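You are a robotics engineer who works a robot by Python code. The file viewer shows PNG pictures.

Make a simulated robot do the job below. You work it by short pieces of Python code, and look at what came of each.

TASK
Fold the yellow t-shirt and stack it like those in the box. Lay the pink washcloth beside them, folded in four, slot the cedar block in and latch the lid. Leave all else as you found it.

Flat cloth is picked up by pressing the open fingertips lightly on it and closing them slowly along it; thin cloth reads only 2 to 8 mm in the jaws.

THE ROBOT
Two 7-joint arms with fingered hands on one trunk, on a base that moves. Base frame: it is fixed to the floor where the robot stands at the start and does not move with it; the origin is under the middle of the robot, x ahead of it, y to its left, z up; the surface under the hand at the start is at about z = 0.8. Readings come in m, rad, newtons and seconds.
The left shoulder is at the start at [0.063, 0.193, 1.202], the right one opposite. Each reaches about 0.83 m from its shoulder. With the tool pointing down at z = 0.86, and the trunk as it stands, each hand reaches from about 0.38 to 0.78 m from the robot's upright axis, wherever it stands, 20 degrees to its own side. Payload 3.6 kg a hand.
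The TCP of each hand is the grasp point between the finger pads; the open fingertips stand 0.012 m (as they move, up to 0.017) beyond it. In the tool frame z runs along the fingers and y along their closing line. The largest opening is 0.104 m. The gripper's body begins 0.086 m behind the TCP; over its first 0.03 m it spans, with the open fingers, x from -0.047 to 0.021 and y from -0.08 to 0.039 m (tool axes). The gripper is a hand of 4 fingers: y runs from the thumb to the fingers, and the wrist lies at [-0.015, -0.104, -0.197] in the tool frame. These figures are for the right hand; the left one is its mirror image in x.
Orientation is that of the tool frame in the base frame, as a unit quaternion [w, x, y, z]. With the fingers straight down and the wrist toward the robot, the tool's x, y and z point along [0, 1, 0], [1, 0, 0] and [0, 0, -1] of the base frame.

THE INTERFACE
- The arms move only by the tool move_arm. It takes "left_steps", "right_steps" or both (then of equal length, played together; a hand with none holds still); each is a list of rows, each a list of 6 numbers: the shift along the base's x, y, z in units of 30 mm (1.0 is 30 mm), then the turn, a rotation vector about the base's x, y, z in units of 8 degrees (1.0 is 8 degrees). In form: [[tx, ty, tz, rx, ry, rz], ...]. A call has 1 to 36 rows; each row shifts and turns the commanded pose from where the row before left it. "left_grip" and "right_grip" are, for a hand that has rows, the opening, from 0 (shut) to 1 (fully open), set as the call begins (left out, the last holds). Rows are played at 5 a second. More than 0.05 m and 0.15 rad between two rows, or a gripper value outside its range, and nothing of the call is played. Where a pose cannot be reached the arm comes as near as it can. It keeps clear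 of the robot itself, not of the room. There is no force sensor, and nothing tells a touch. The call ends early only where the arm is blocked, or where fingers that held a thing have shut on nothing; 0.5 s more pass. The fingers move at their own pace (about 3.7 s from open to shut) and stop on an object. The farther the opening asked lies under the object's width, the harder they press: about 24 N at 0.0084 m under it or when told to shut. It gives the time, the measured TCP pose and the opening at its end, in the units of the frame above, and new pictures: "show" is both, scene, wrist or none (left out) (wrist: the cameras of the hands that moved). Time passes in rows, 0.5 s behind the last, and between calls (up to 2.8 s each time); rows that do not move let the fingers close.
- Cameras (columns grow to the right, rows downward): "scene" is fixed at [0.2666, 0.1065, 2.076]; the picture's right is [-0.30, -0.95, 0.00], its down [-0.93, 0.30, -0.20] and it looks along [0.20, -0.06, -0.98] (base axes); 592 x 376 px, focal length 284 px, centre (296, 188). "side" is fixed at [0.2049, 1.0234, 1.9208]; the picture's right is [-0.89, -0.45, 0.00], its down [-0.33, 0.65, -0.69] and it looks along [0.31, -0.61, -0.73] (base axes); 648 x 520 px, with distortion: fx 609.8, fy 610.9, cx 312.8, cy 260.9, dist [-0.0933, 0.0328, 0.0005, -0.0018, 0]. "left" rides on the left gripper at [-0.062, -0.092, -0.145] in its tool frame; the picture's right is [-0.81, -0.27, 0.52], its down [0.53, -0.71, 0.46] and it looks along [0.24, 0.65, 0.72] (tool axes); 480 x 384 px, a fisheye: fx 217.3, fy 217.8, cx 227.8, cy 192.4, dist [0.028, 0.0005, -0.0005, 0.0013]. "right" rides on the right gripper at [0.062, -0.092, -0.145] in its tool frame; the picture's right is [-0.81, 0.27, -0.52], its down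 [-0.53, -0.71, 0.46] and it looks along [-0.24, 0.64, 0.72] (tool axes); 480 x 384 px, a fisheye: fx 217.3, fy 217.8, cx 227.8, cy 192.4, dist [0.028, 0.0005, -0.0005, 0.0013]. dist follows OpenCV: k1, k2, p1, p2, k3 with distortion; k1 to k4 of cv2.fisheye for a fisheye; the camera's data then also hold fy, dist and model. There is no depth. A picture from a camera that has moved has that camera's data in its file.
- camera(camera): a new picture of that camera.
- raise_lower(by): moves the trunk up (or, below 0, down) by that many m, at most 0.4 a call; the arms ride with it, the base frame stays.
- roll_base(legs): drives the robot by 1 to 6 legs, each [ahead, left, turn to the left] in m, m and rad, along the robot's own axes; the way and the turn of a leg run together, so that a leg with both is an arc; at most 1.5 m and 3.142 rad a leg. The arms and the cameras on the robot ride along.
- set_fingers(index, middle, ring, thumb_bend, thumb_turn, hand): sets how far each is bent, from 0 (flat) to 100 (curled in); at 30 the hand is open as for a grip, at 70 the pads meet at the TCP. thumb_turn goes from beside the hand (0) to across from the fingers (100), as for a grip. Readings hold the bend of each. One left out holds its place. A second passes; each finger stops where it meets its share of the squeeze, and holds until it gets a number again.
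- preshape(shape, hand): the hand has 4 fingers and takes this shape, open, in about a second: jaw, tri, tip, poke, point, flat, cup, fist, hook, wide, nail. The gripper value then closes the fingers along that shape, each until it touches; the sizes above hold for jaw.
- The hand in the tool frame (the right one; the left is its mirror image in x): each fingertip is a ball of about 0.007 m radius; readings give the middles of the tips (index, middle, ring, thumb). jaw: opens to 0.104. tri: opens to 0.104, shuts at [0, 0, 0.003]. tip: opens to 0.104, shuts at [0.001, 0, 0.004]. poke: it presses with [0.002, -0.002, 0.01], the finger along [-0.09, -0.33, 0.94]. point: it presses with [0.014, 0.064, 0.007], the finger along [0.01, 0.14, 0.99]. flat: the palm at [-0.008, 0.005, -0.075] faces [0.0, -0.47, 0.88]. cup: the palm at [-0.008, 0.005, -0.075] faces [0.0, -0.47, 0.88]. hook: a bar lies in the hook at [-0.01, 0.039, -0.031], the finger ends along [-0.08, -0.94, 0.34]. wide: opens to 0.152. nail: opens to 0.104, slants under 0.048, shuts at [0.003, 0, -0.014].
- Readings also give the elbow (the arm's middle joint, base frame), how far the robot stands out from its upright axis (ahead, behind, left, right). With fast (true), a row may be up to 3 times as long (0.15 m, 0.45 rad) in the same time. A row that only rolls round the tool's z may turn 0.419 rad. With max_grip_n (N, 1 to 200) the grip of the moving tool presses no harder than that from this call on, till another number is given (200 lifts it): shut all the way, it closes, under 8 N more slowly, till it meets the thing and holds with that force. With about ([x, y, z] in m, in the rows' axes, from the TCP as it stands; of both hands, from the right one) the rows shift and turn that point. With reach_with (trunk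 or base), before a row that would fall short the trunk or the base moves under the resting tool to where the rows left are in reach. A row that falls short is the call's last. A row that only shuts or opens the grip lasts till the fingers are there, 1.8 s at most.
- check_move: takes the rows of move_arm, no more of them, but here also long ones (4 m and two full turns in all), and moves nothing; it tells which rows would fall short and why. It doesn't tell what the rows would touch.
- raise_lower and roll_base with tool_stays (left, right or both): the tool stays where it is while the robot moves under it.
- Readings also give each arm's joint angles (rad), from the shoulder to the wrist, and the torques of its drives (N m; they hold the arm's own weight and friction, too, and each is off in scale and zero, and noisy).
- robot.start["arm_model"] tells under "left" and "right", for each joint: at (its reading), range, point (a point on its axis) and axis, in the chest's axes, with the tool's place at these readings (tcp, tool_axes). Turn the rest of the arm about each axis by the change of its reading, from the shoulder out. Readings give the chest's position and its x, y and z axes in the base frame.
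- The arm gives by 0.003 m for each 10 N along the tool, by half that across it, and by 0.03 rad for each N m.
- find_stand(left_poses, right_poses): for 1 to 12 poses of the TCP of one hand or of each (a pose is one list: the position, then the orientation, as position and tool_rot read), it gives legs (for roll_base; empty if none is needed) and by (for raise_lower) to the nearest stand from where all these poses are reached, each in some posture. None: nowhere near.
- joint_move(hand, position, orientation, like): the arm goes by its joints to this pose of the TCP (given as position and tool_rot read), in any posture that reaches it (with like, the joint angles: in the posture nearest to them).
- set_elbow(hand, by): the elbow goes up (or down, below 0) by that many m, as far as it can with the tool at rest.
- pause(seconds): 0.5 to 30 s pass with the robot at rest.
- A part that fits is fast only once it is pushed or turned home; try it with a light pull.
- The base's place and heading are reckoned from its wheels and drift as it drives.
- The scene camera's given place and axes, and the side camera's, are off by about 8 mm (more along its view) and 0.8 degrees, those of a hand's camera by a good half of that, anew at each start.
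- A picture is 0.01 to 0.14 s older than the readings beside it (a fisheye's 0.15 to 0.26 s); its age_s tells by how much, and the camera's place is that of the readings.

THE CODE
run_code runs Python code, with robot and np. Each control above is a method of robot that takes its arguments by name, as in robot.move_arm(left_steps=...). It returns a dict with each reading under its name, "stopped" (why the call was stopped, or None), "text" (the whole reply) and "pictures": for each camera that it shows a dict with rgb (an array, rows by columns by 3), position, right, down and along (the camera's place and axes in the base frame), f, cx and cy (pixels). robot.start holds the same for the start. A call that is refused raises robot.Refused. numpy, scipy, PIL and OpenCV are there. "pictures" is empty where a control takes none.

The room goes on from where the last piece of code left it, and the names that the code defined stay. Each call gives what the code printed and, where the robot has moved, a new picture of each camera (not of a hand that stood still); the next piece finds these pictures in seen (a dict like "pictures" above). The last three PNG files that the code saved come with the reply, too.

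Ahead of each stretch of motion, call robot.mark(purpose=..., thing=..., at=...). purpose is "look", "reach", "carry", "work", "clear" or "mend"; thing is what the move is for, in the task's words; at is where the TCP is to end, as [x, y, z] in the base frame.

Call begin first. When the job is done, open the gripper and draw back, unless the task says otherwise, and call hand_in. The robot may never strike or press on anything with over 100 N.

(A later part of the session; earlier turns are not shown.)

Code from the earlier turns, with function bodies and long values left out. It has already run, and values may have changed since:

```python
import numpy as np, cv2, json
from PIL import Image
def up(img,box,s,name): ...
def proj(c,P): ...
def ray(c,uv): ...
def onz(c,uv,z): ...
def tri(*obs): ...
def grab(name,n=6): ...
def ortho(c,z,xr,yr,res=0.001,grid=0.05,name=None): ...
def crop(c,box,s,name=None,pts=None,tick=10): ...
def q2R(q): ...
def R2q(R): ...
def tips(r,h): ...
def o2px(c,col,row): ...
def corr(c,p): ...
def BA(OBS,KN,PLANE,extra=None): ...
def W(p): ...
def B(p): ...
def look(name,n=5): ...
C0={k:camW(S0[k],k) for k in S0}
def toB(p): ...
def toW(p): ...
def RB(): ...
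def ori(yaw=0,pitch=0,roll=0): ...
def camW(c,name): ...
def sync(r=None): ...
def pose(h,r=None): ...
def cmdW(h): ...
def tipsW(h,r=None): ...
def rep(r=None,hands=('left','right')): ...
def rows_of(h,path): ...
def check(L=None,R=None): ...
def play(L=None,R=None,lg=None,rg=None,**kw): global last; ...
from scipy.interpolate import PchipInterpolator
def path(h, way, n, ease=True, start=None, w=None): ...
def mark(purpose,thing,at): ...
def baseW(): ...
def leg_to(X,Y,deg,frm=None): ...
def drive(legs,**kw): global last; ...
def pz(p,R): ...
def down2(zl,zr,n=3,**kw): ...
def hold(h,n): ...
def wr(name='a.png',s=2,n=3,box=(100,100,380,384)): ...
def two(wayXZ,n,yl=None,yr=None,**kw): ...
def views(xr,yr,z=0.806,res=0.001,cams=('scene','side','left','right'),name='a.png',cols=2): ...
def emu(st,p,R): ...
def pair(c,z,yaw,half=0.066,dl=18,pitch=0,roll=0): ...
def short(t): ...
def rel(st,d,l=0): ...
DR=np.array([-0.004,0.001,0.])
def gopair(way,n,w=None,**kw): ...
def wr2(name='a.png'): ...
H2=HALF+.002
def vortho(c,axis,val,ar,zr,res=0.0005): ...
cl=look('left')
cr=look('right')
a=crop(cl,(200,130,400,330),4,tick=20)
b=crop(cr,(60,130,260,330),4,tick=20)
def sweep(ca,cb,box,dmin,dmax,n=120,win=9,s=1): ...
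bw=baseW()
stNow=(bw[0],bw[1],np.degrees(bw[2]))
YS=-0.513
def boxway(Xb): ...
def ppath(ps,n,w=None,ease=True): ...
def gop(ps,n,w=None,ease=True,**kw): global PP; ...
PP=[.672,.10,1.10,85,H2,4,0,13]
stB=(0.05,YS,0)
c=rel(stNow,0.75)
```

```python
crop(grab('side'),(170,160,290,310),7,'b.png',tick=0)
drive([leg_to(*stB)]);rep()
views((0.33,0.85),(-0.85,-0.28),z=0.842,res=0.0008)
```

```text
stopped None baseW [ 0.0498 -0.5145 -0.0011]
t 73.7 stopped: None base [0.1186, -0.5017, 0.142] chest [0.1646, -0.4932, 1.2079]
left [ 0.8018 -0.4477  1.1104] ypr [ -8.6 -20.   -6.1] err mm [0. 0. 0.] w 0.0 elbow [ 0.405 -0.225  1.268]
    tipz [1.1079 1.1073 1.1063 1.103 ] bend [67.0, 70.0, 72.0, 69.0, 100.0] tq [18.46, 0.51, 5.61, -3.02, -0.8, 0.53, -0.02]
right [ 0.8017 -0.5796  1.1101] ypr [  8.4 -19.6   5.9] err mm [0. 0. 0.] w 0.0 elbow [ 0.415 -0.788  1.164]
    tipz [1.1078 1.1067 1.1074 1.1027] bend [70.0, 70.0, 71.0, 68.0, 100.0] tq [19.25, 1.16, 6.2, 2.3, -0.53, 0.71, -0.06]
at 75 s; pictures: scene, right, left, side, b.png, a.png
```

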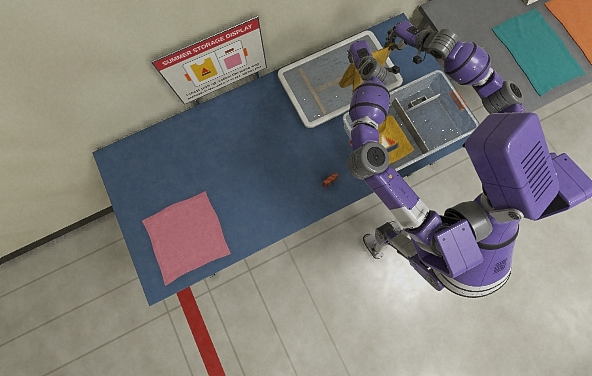

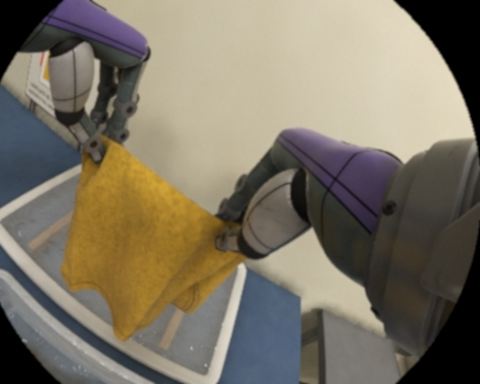

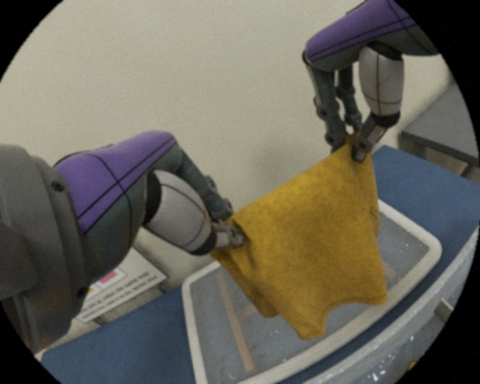

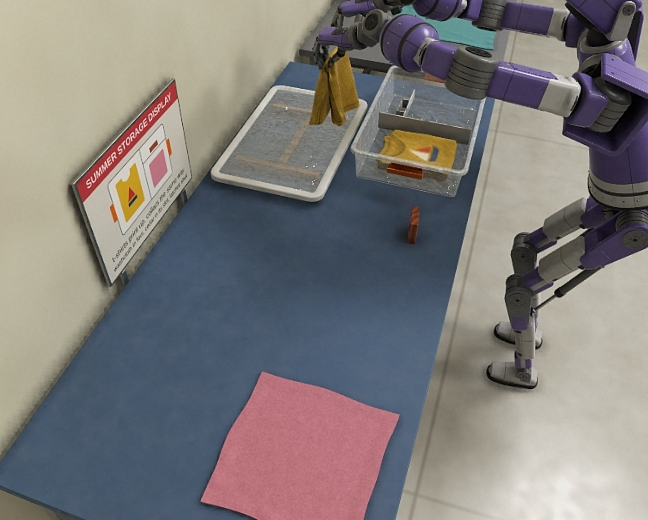

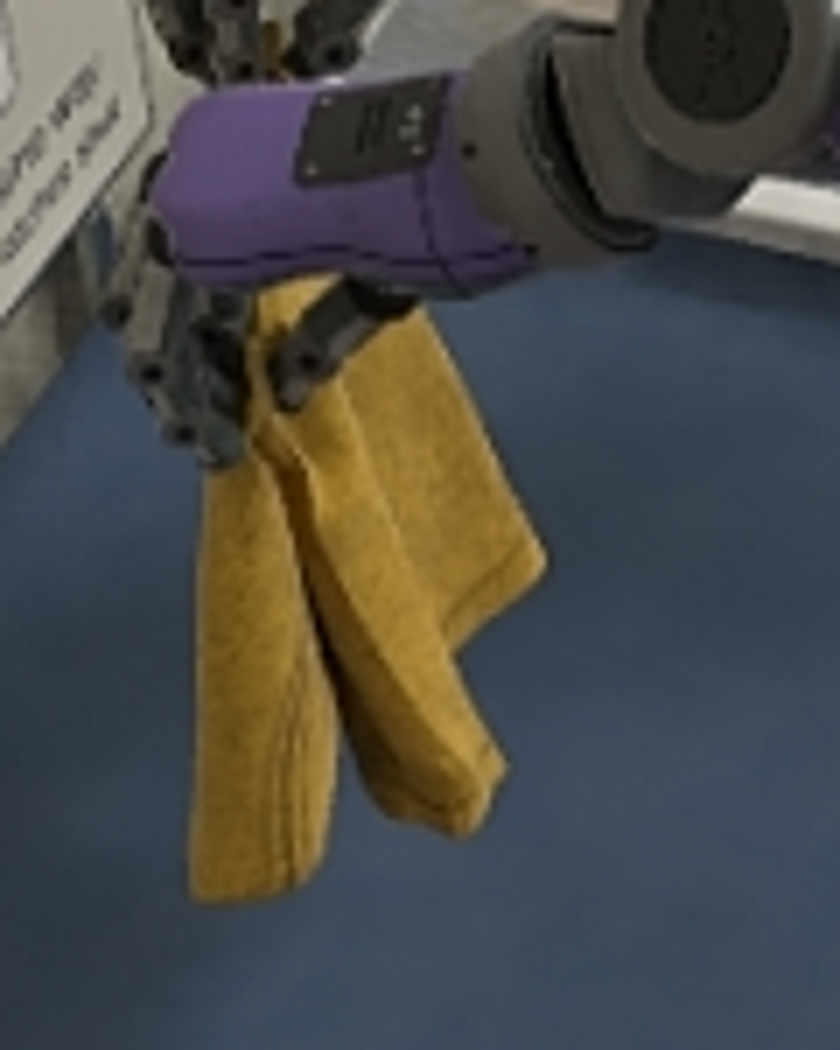

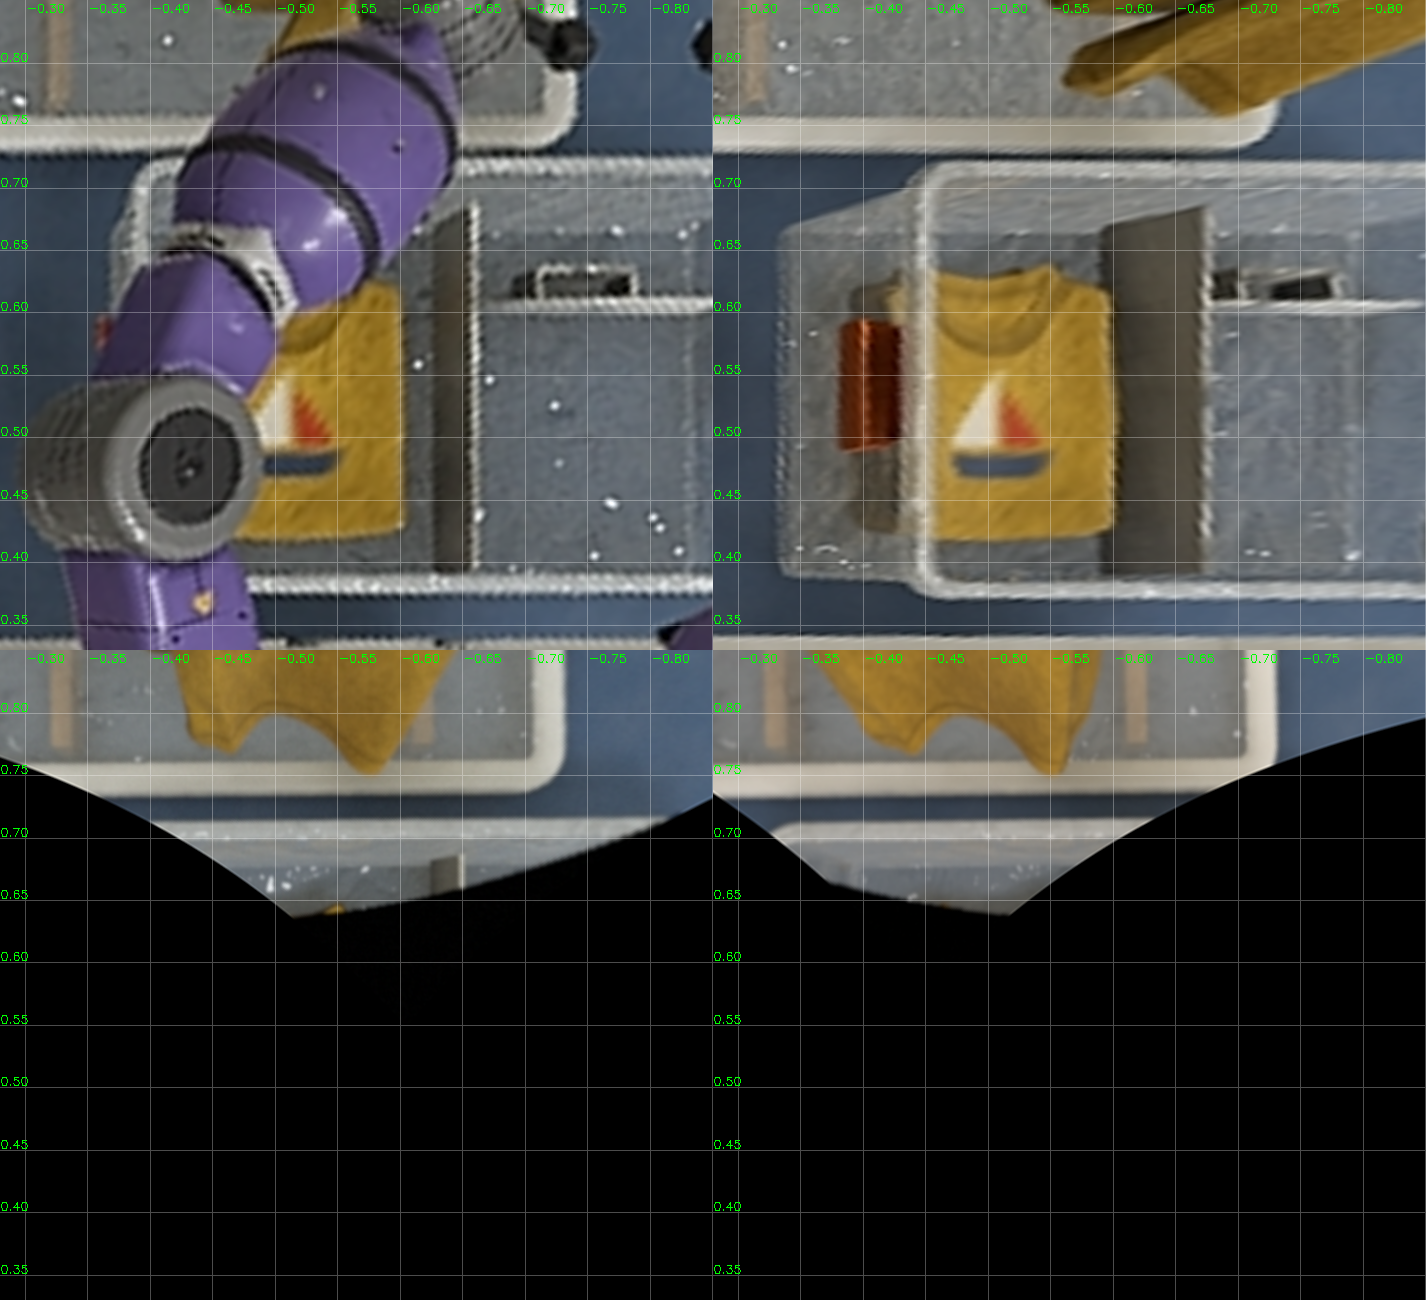

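```python
cl=look('left');cr=look('right');cs=look('side');csn=look('scene')
ims=[ortho(c,0.831,(0.66,1.12),(-0.8,-0.17),0.0008) for c in (C0['scene'],C0['side'],cl,cr)]
Image.fromarray(np.vstack([np.hstack(ims[:2]),np.hstack(ims[2:])])).save('a.png')
T=np.vstack([tipsW('left'),tipsW('right')])
a=crop(cs,(290,0,390,130),8,pts=T);b=crop(csn,(330,10,430,140),8,pts=T);Image.fromarray(np.hstack([a,b])).save('b.png')
```

```text
at 75 s; pictures: a.png, b.png
```

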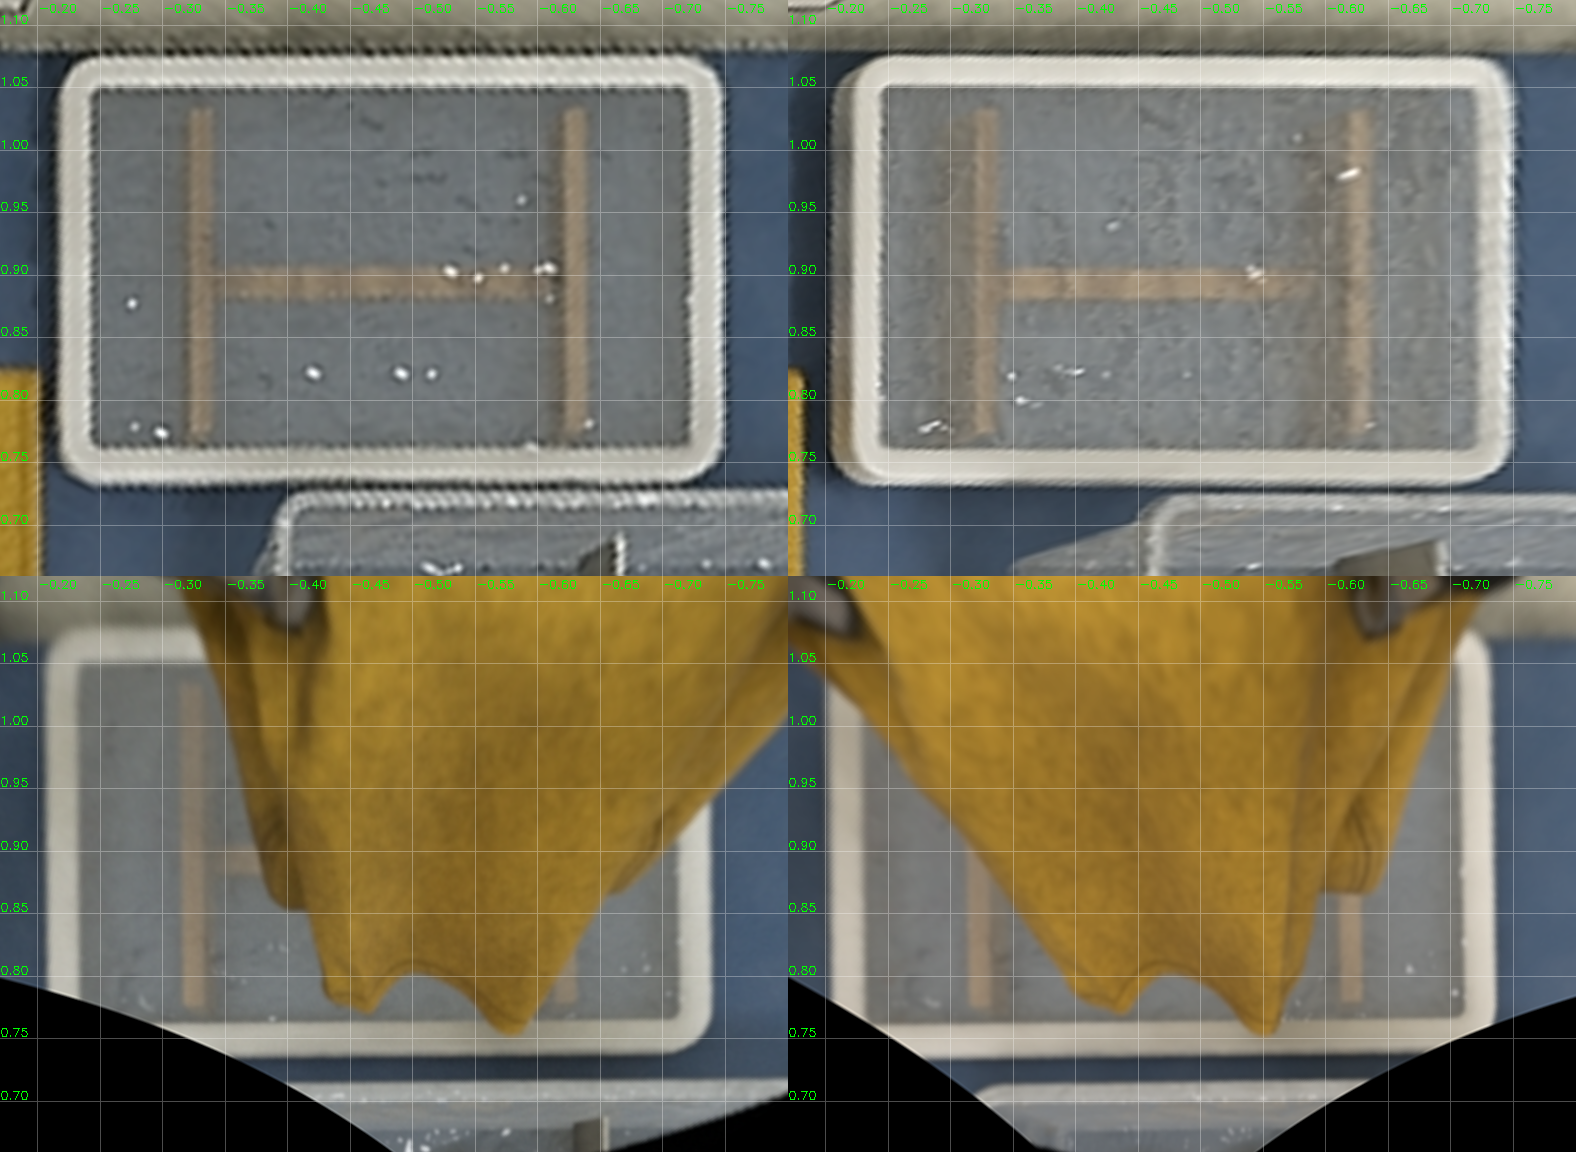

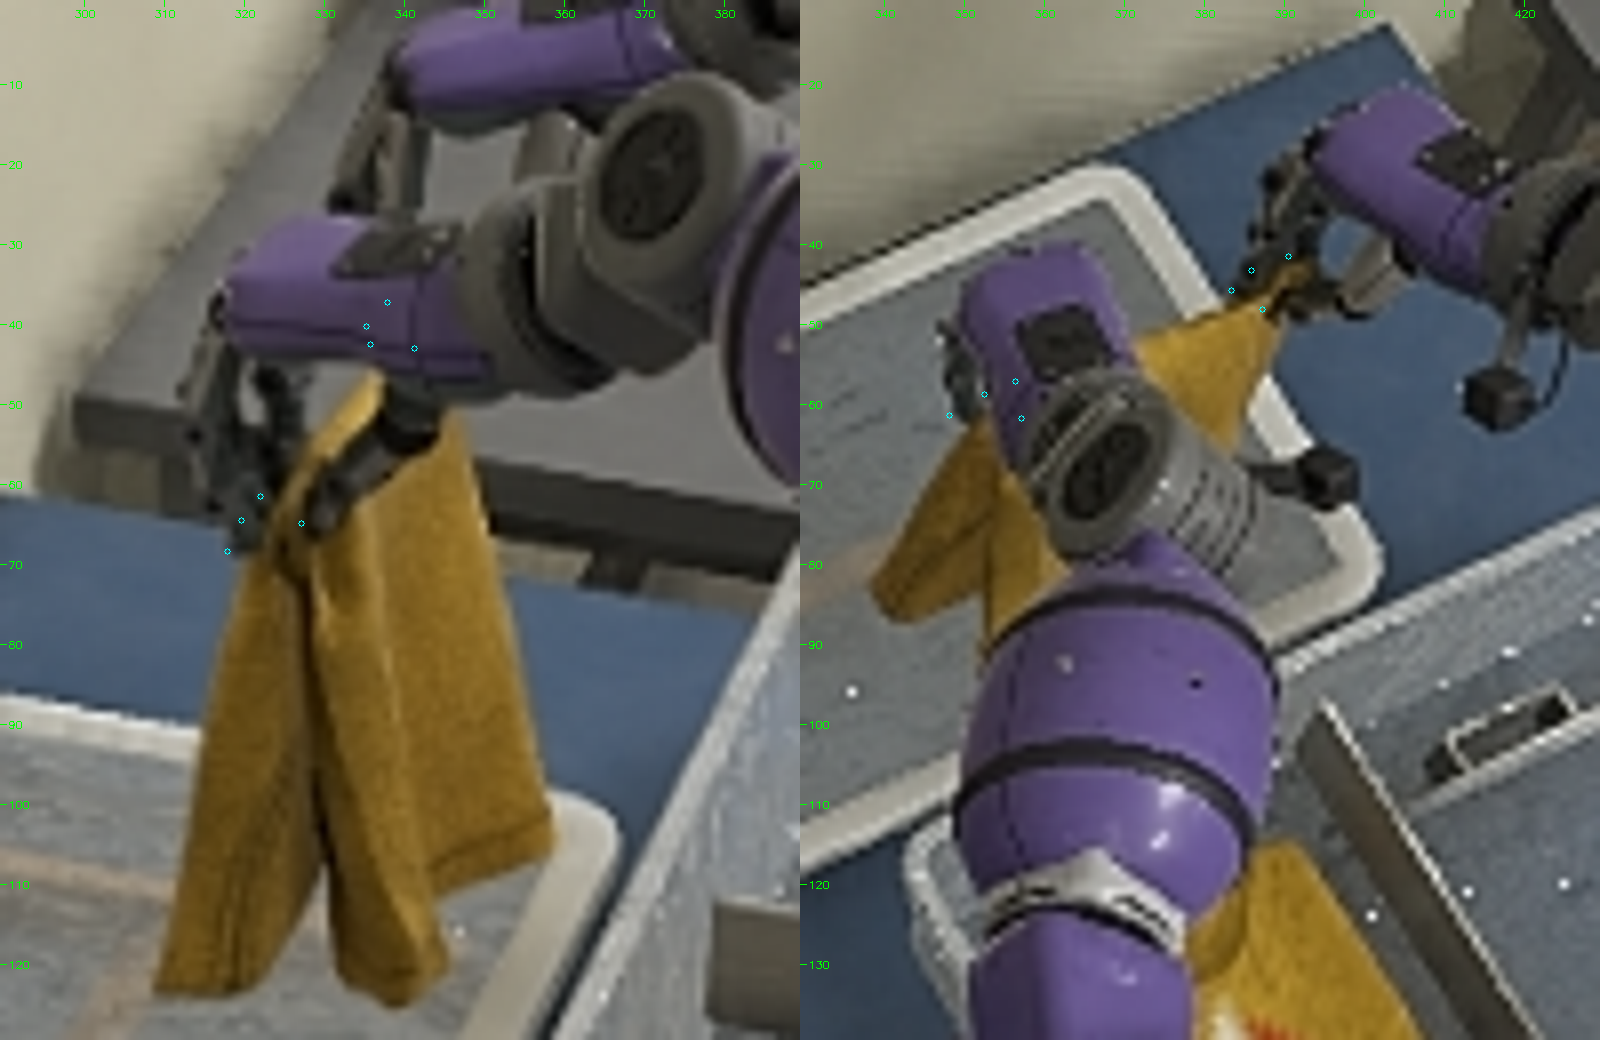

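```python
DR=DR+np.array([0.003,0.011,0])
a,b=cmdW('left'),cmdW('right');c=(a[0]+b[0])/2;PP=[c[0],c[1],c[2],0,H2,8,-20,9];print(PP)
mark('carry','yellow t-shirt',pair((.44,YS),.875,0,H2)[0][0])
ok=gop([[.785,YS,1.055,0,H2,8,-20,9],[.69,YS,.98,0,H2,9,-18,8],[.57,YS,.925,0,H2,12,-10,6]],22);rep()
wr2();crop(grab('side'),(310,50,490,210),6,'b.png',tick=0);crop(grab('scene'),(330,60,450,180),8,'c.png',tick=0);
```

```text
[np.float64(0.7987906949092055), np.float64(-0.5246290370397358), np.float64(1.1102500000000002), 0, 0.066, 8, -20, 9]
t 79.9 stopped: None base [0.1186, -0.5018, 0.142] chest [0.1646, -0.493, 1.2076]
left [ 0.5699 -0.4473  0.9247] ypr [-12.1  -9.8  -3.8] err mm [-0.1 -0.3 -0.3] w 0.0 elbow [ 0.354 -0.133  1.196]
    tipz [0.9207 0.9209 0.9216 0.9191] bend [67.0, 70.0, 72.0, 69.0, 100.0] tq [12.76, 0.11, 6.16, -0.44, -0.84, -0.1, -0.03]
right [ 0.5696 -0.5788  0.9246] ypr [ 12.2 -10.    4. ] err mm [-0.4  0.2 -0.4] w 0.0 elbow [ 0.322 -0.894  1.049]
    tipz [0.9215 0.9203 0.9221 0.9202] bend [70.0, 70.0, 72.0, 68.0, 100.0] tq [12.25, 2.88, 6.54, 2.32, -0.77, 0.23, -0.03]
at 81 s; pictures: scene, right, left, side, a.png, b.png, c.png
```

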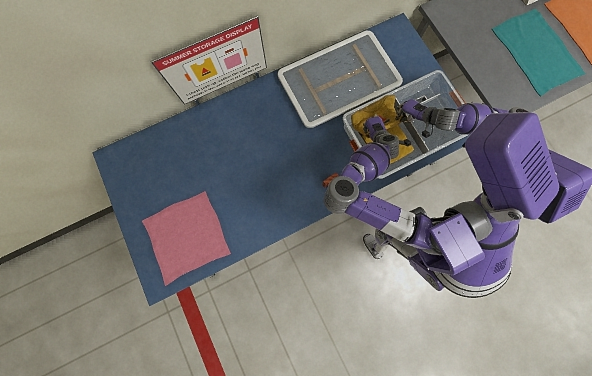

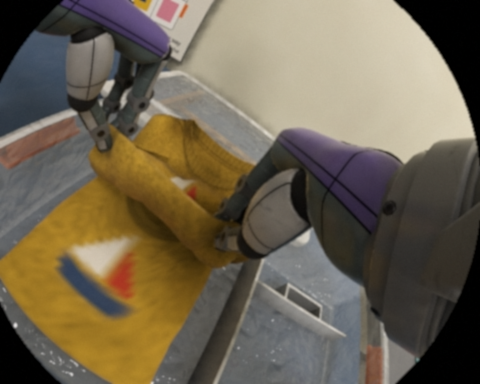

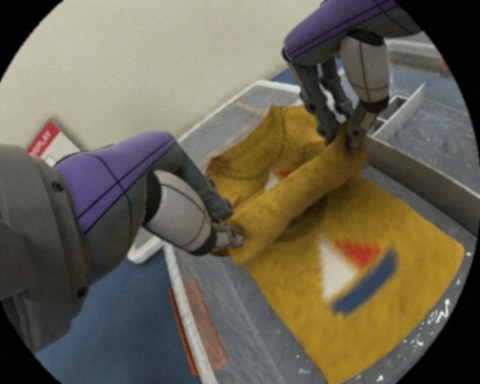

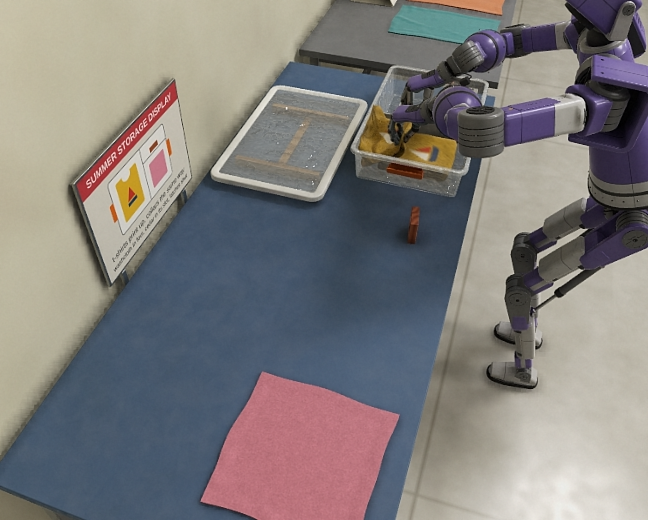

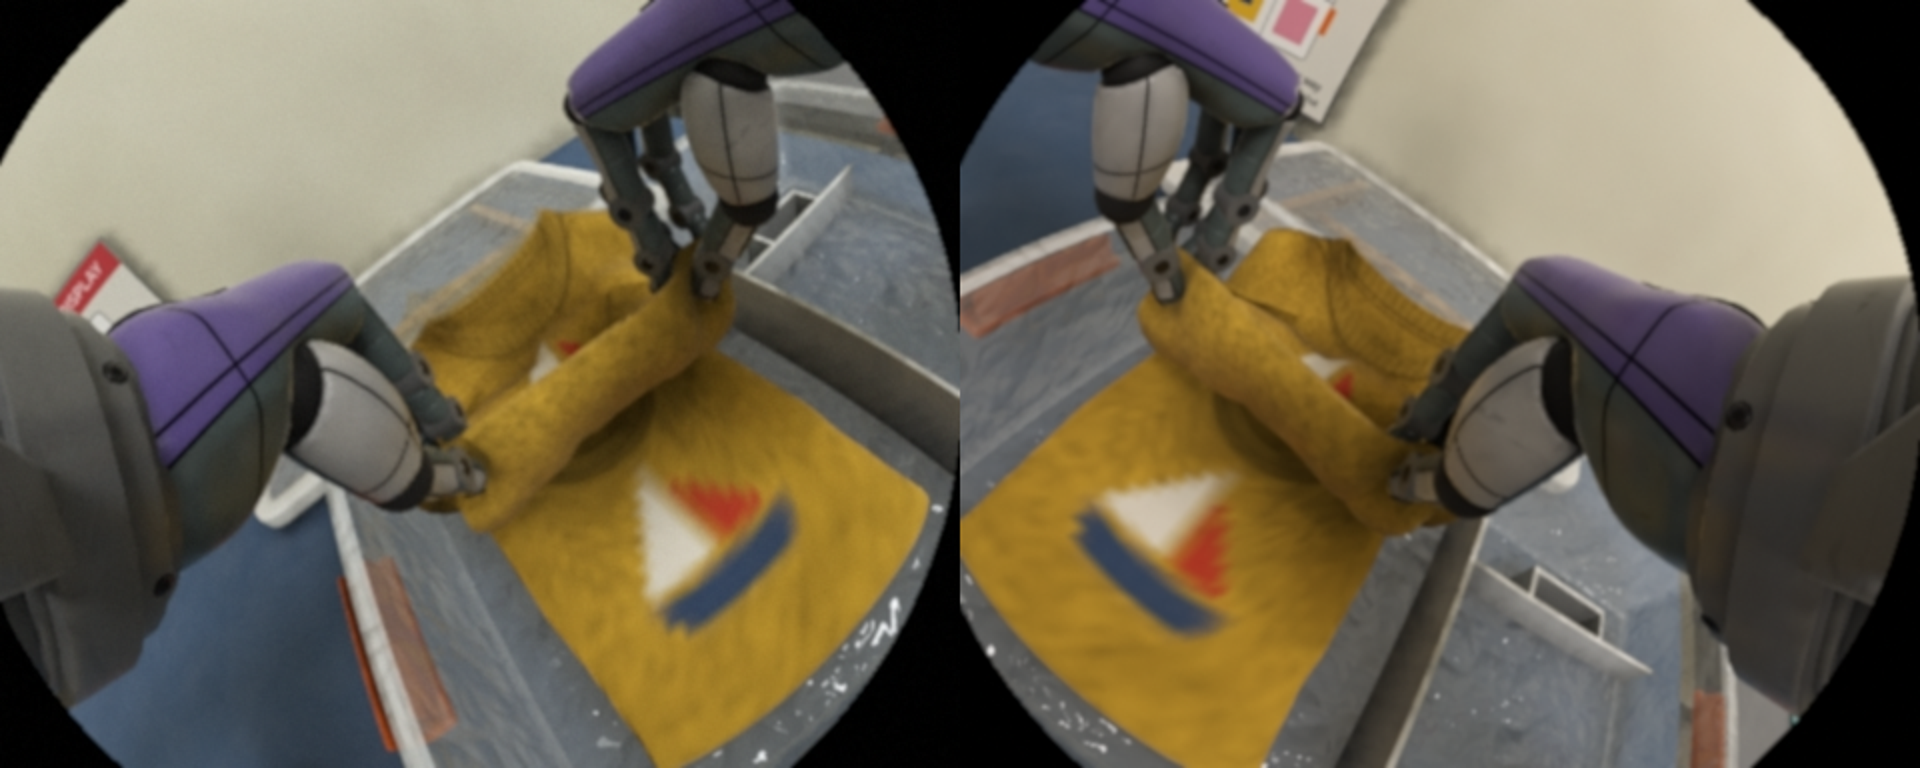

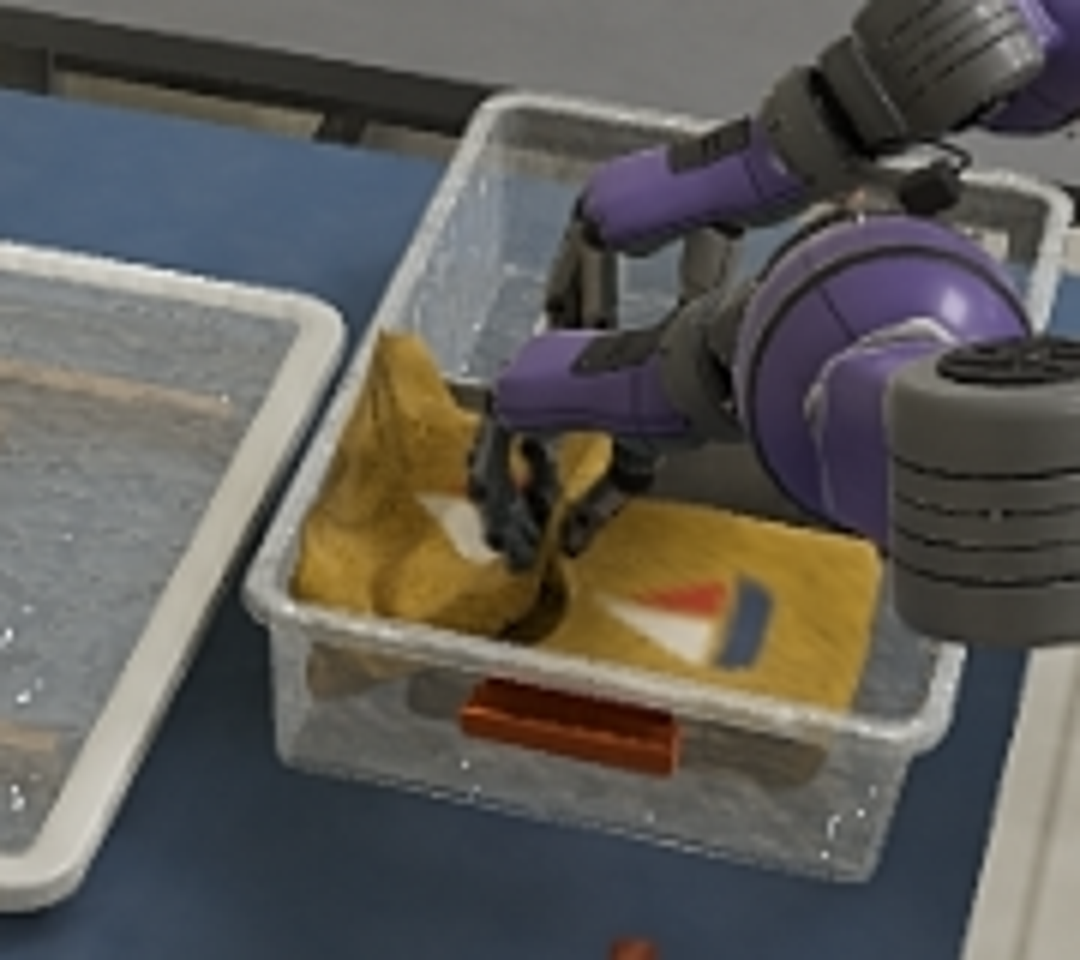

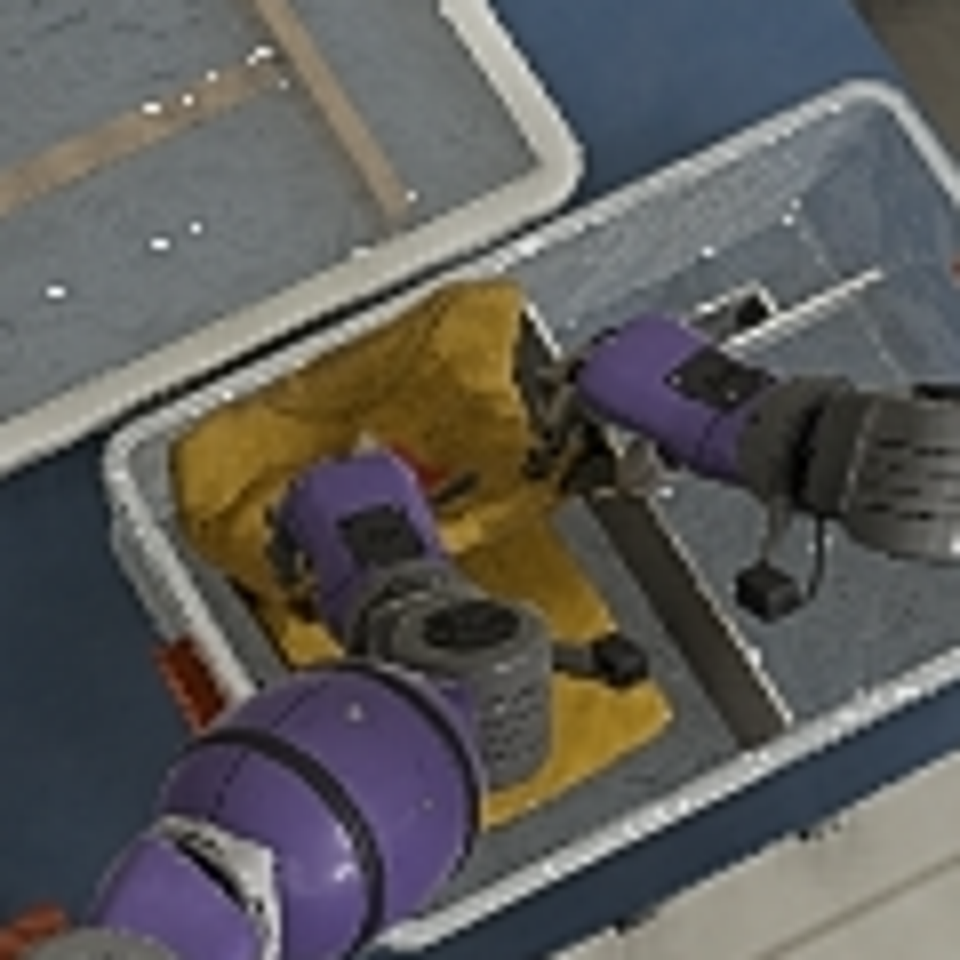

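```python
ok=gop([[.50,YS,.895,0,H2,14,-2,4],[.445,YS,.876,0,H2,15,8,3]],14);rep()
wr2();crop(grab('side'),(310,50,490,210),6,'b.png',tick=0)
views((0.35,0.73),(-0.72,-0.32),z=0.855,res=0.0007,name='c.png')
```

```text
t 83.9 stopped: None base [0.1186, -0.5018, 0.142] chest [0.1643, -0.4929, 1.2086]
left [ 0.4453 -0.447   0.8759] ypr [-15.2   7.7  -5.1] err mm [ 0.3 -0.  -0.1] w 0.0 elbow [ 0.348 -0.126  1.184]
    tipz [0.8703 0.8713 0.8722 0.8735] bend [67.0, 71.0, 72.0, 69.0, 100.0] tq [11.1, 0.27, 4.94, 0.47, -0.51, -0.19, -0.12]
right [ 0.4447 -0.5787  0.8761] ypr [15.2  7.4  5. ] err mm [-0.3  0.3  0.1] w 0.0 elbow [ 0.3   -0.905  1.035]
    tipz [0.8723 0.8705 0.8749 0.8753] bend [70.0, 70.0, 72.0, 68.0, 100.0] tq [10.67, 2.6, 5.49, 2.49, -0.31, -0.01, -0.16]
at 84 s; pictures: scene, right, left, side, a.png, b.png, c.png
```

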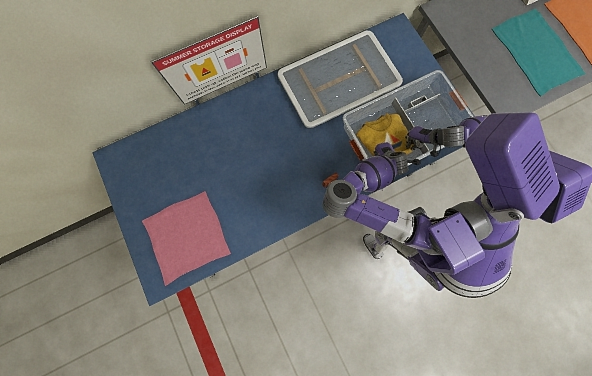

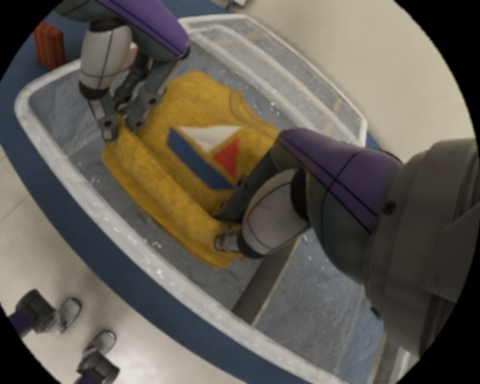

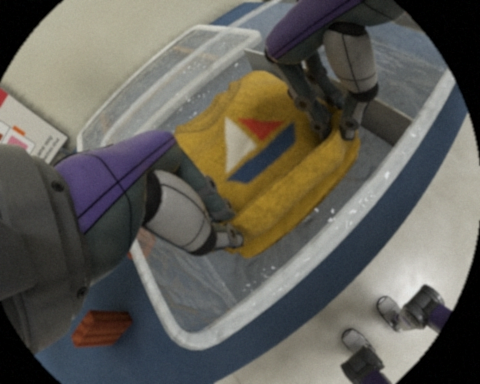

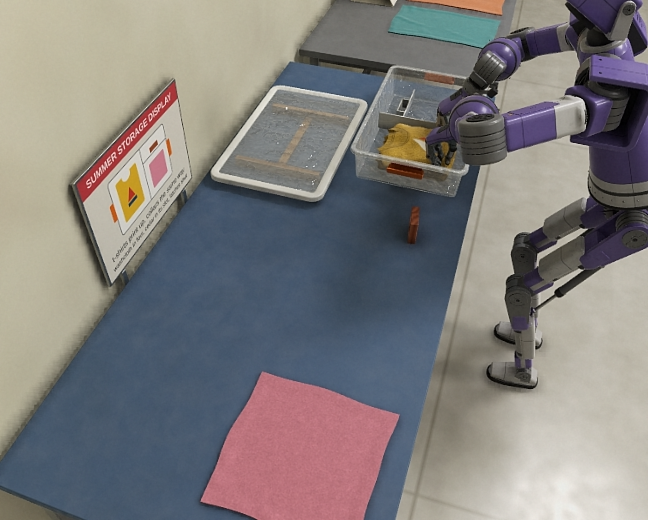

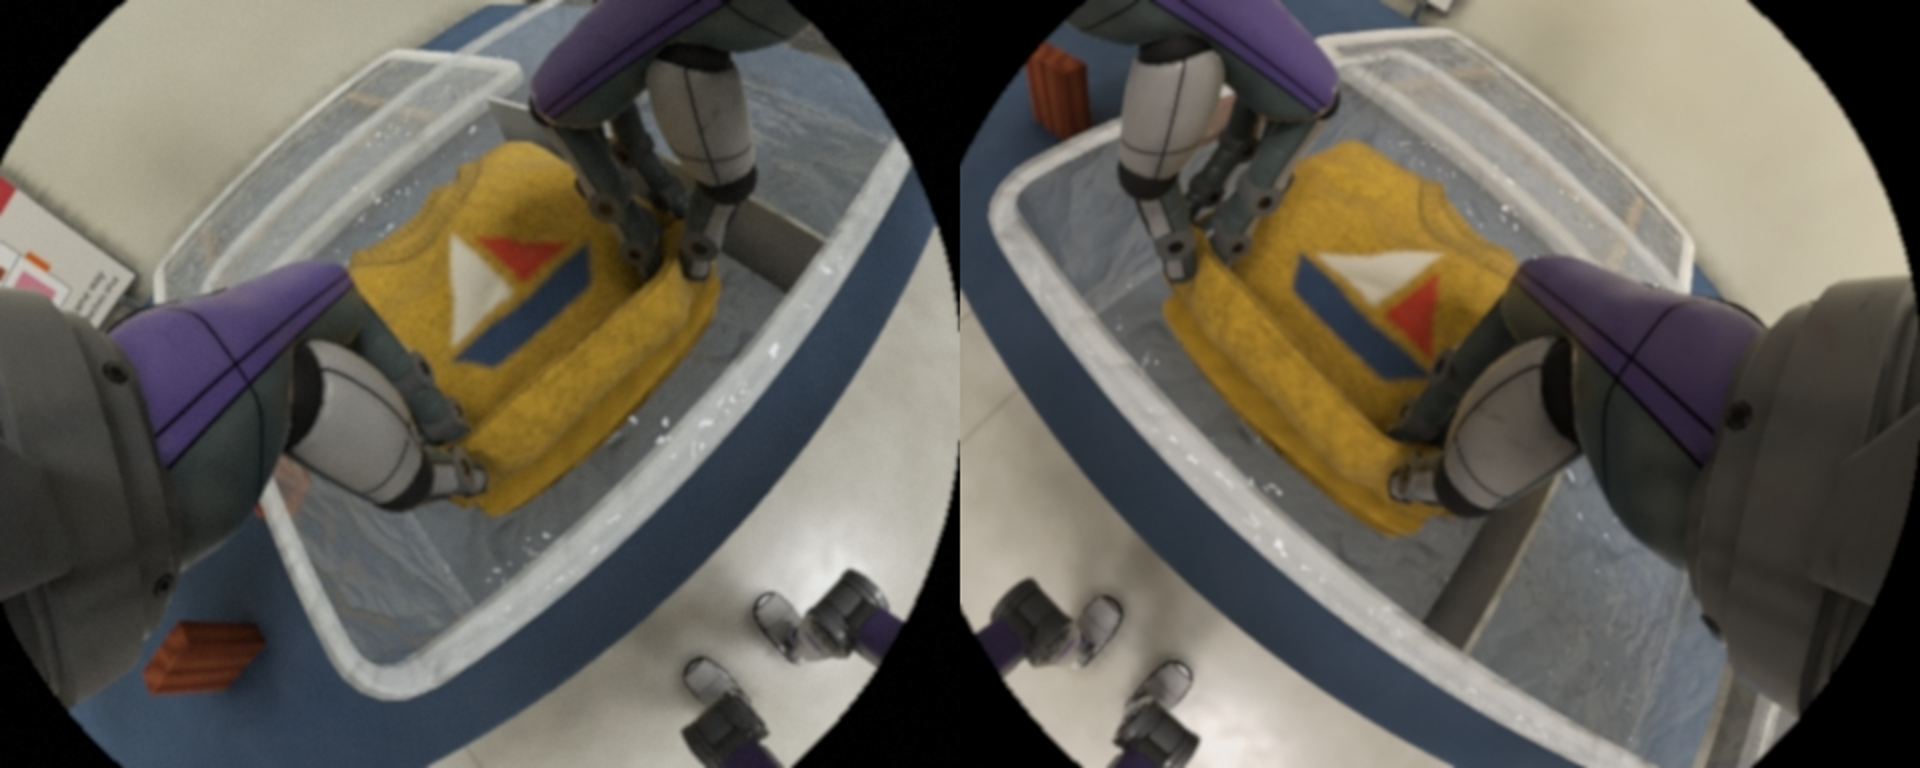

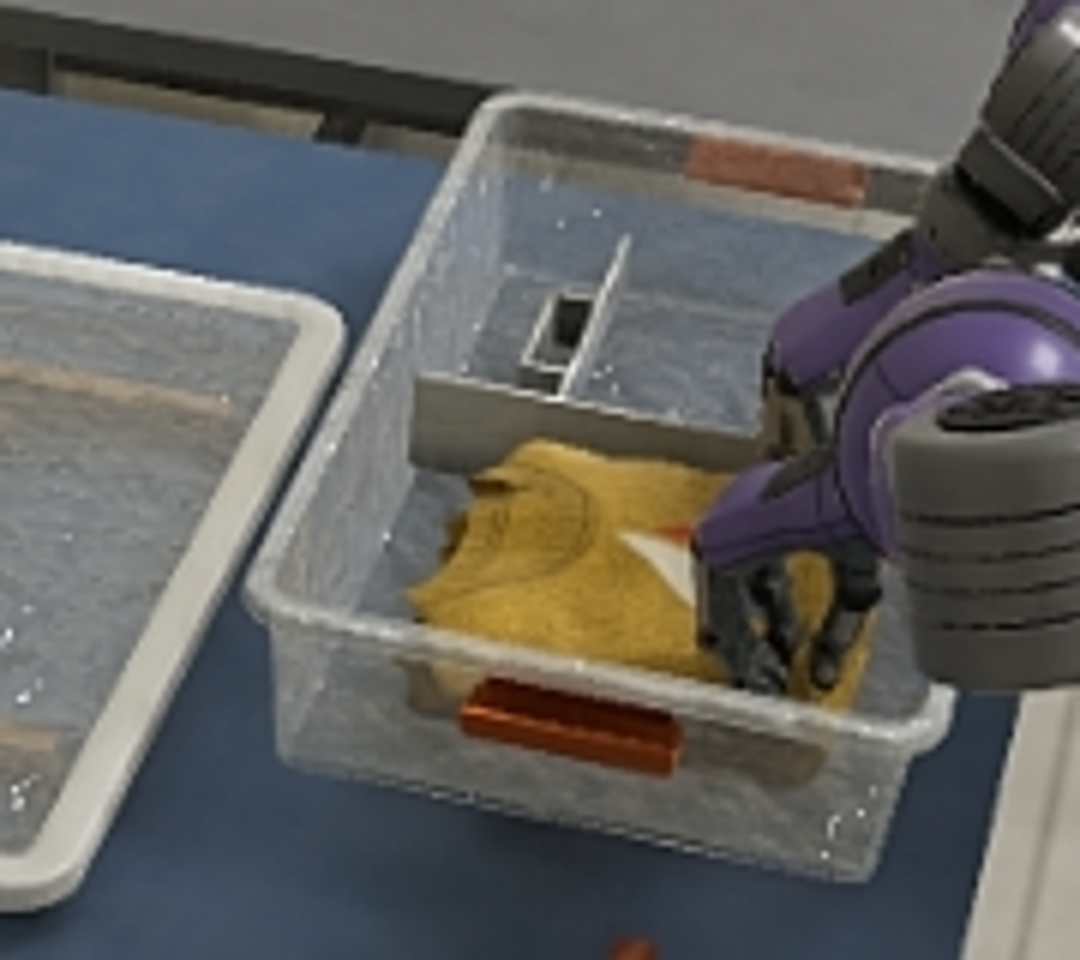

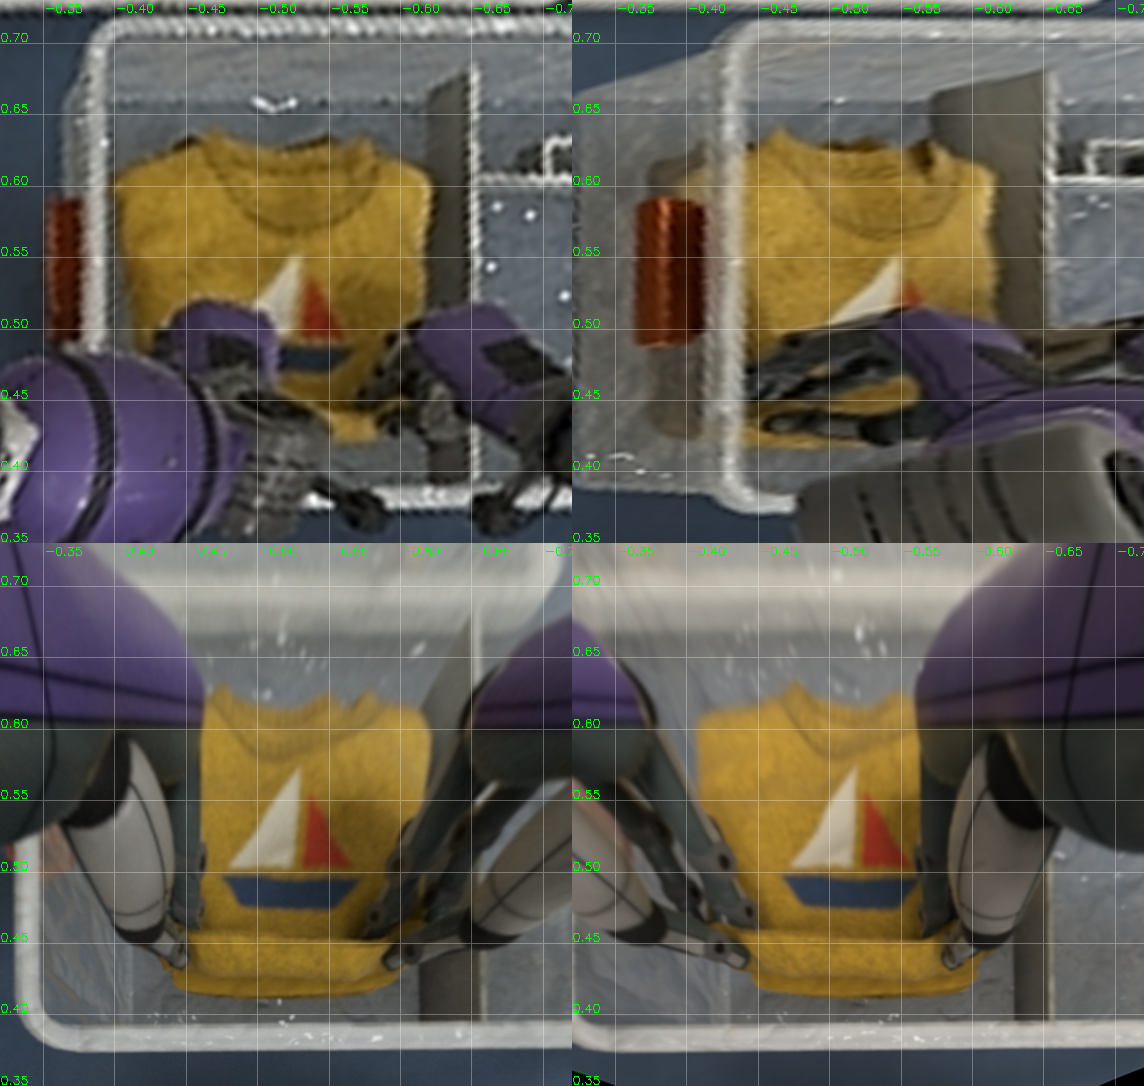

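```python
mark('clear','yellow t-shirt',pair((.44,YS),.96,0,.085)[0][0])
ok=gop([[.437,YS,.874,0,H2,15,8,3]],4,ease=False,lg=.3,rg=.3)
ok=gop([[.434,YS,.91,0,H2+.002,14,6,3],[.44,YS,.965,0,.085,10,0,2]],9);rep()
wr2();crop(grab('side'),(310,50,490,210),6,'b.png',tick=0)
views((0.35,0.73),(-0.72,-0.32),z=0.86,res=0.0007,name='c.png')
```

```text
left hand would fall short: row 9 (row 9: joint 4 at its end (1 is at the shoulder); short by 0.004 m and 0.017 rad; the last pose is in reach with the trunk moved by 0.05 m; with reach_with the robot looks for a place from which the rows are in reach)
t 85.2 stopped: None base [0.1186, -0.5018, 0.142] chest [0.1643, -0.493, 1.2086]
left [ 0.4371 -0.447   0.8738] ypr [-15.3   7.8  -5. ] err mm [ 0.1  0.  -0.2] w 0.0335 elbow [ 0.346 -0.124  1.18 ]
    tipz [0.8674 0.8671 0.868  0.8742] bend [58.0, 58.0, 58.0, 57.0, 100.0] tq [10.97, -0.57, 5.35, 0.95, -0.62, 0.29, 0.0]
right [ 0.4373 -0.5788  0.874 ] ypr [15.2  7.4  5. ] err mm [0.3 0.2 0. ] w 0.0316 elbow [ 0.296 -0.906  1.033]
    tipz [0.8678 0.8657 0.8678 0.8744] bend [58.0, 58.0, 58.0, 58.0, 100.0] tq [10.32, 2.35, 5.57, 2.93, -0.33, 0.35, -0.06]
at 85 s; pictures: scene, right, left, side, a.png, b.png, c.png
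```

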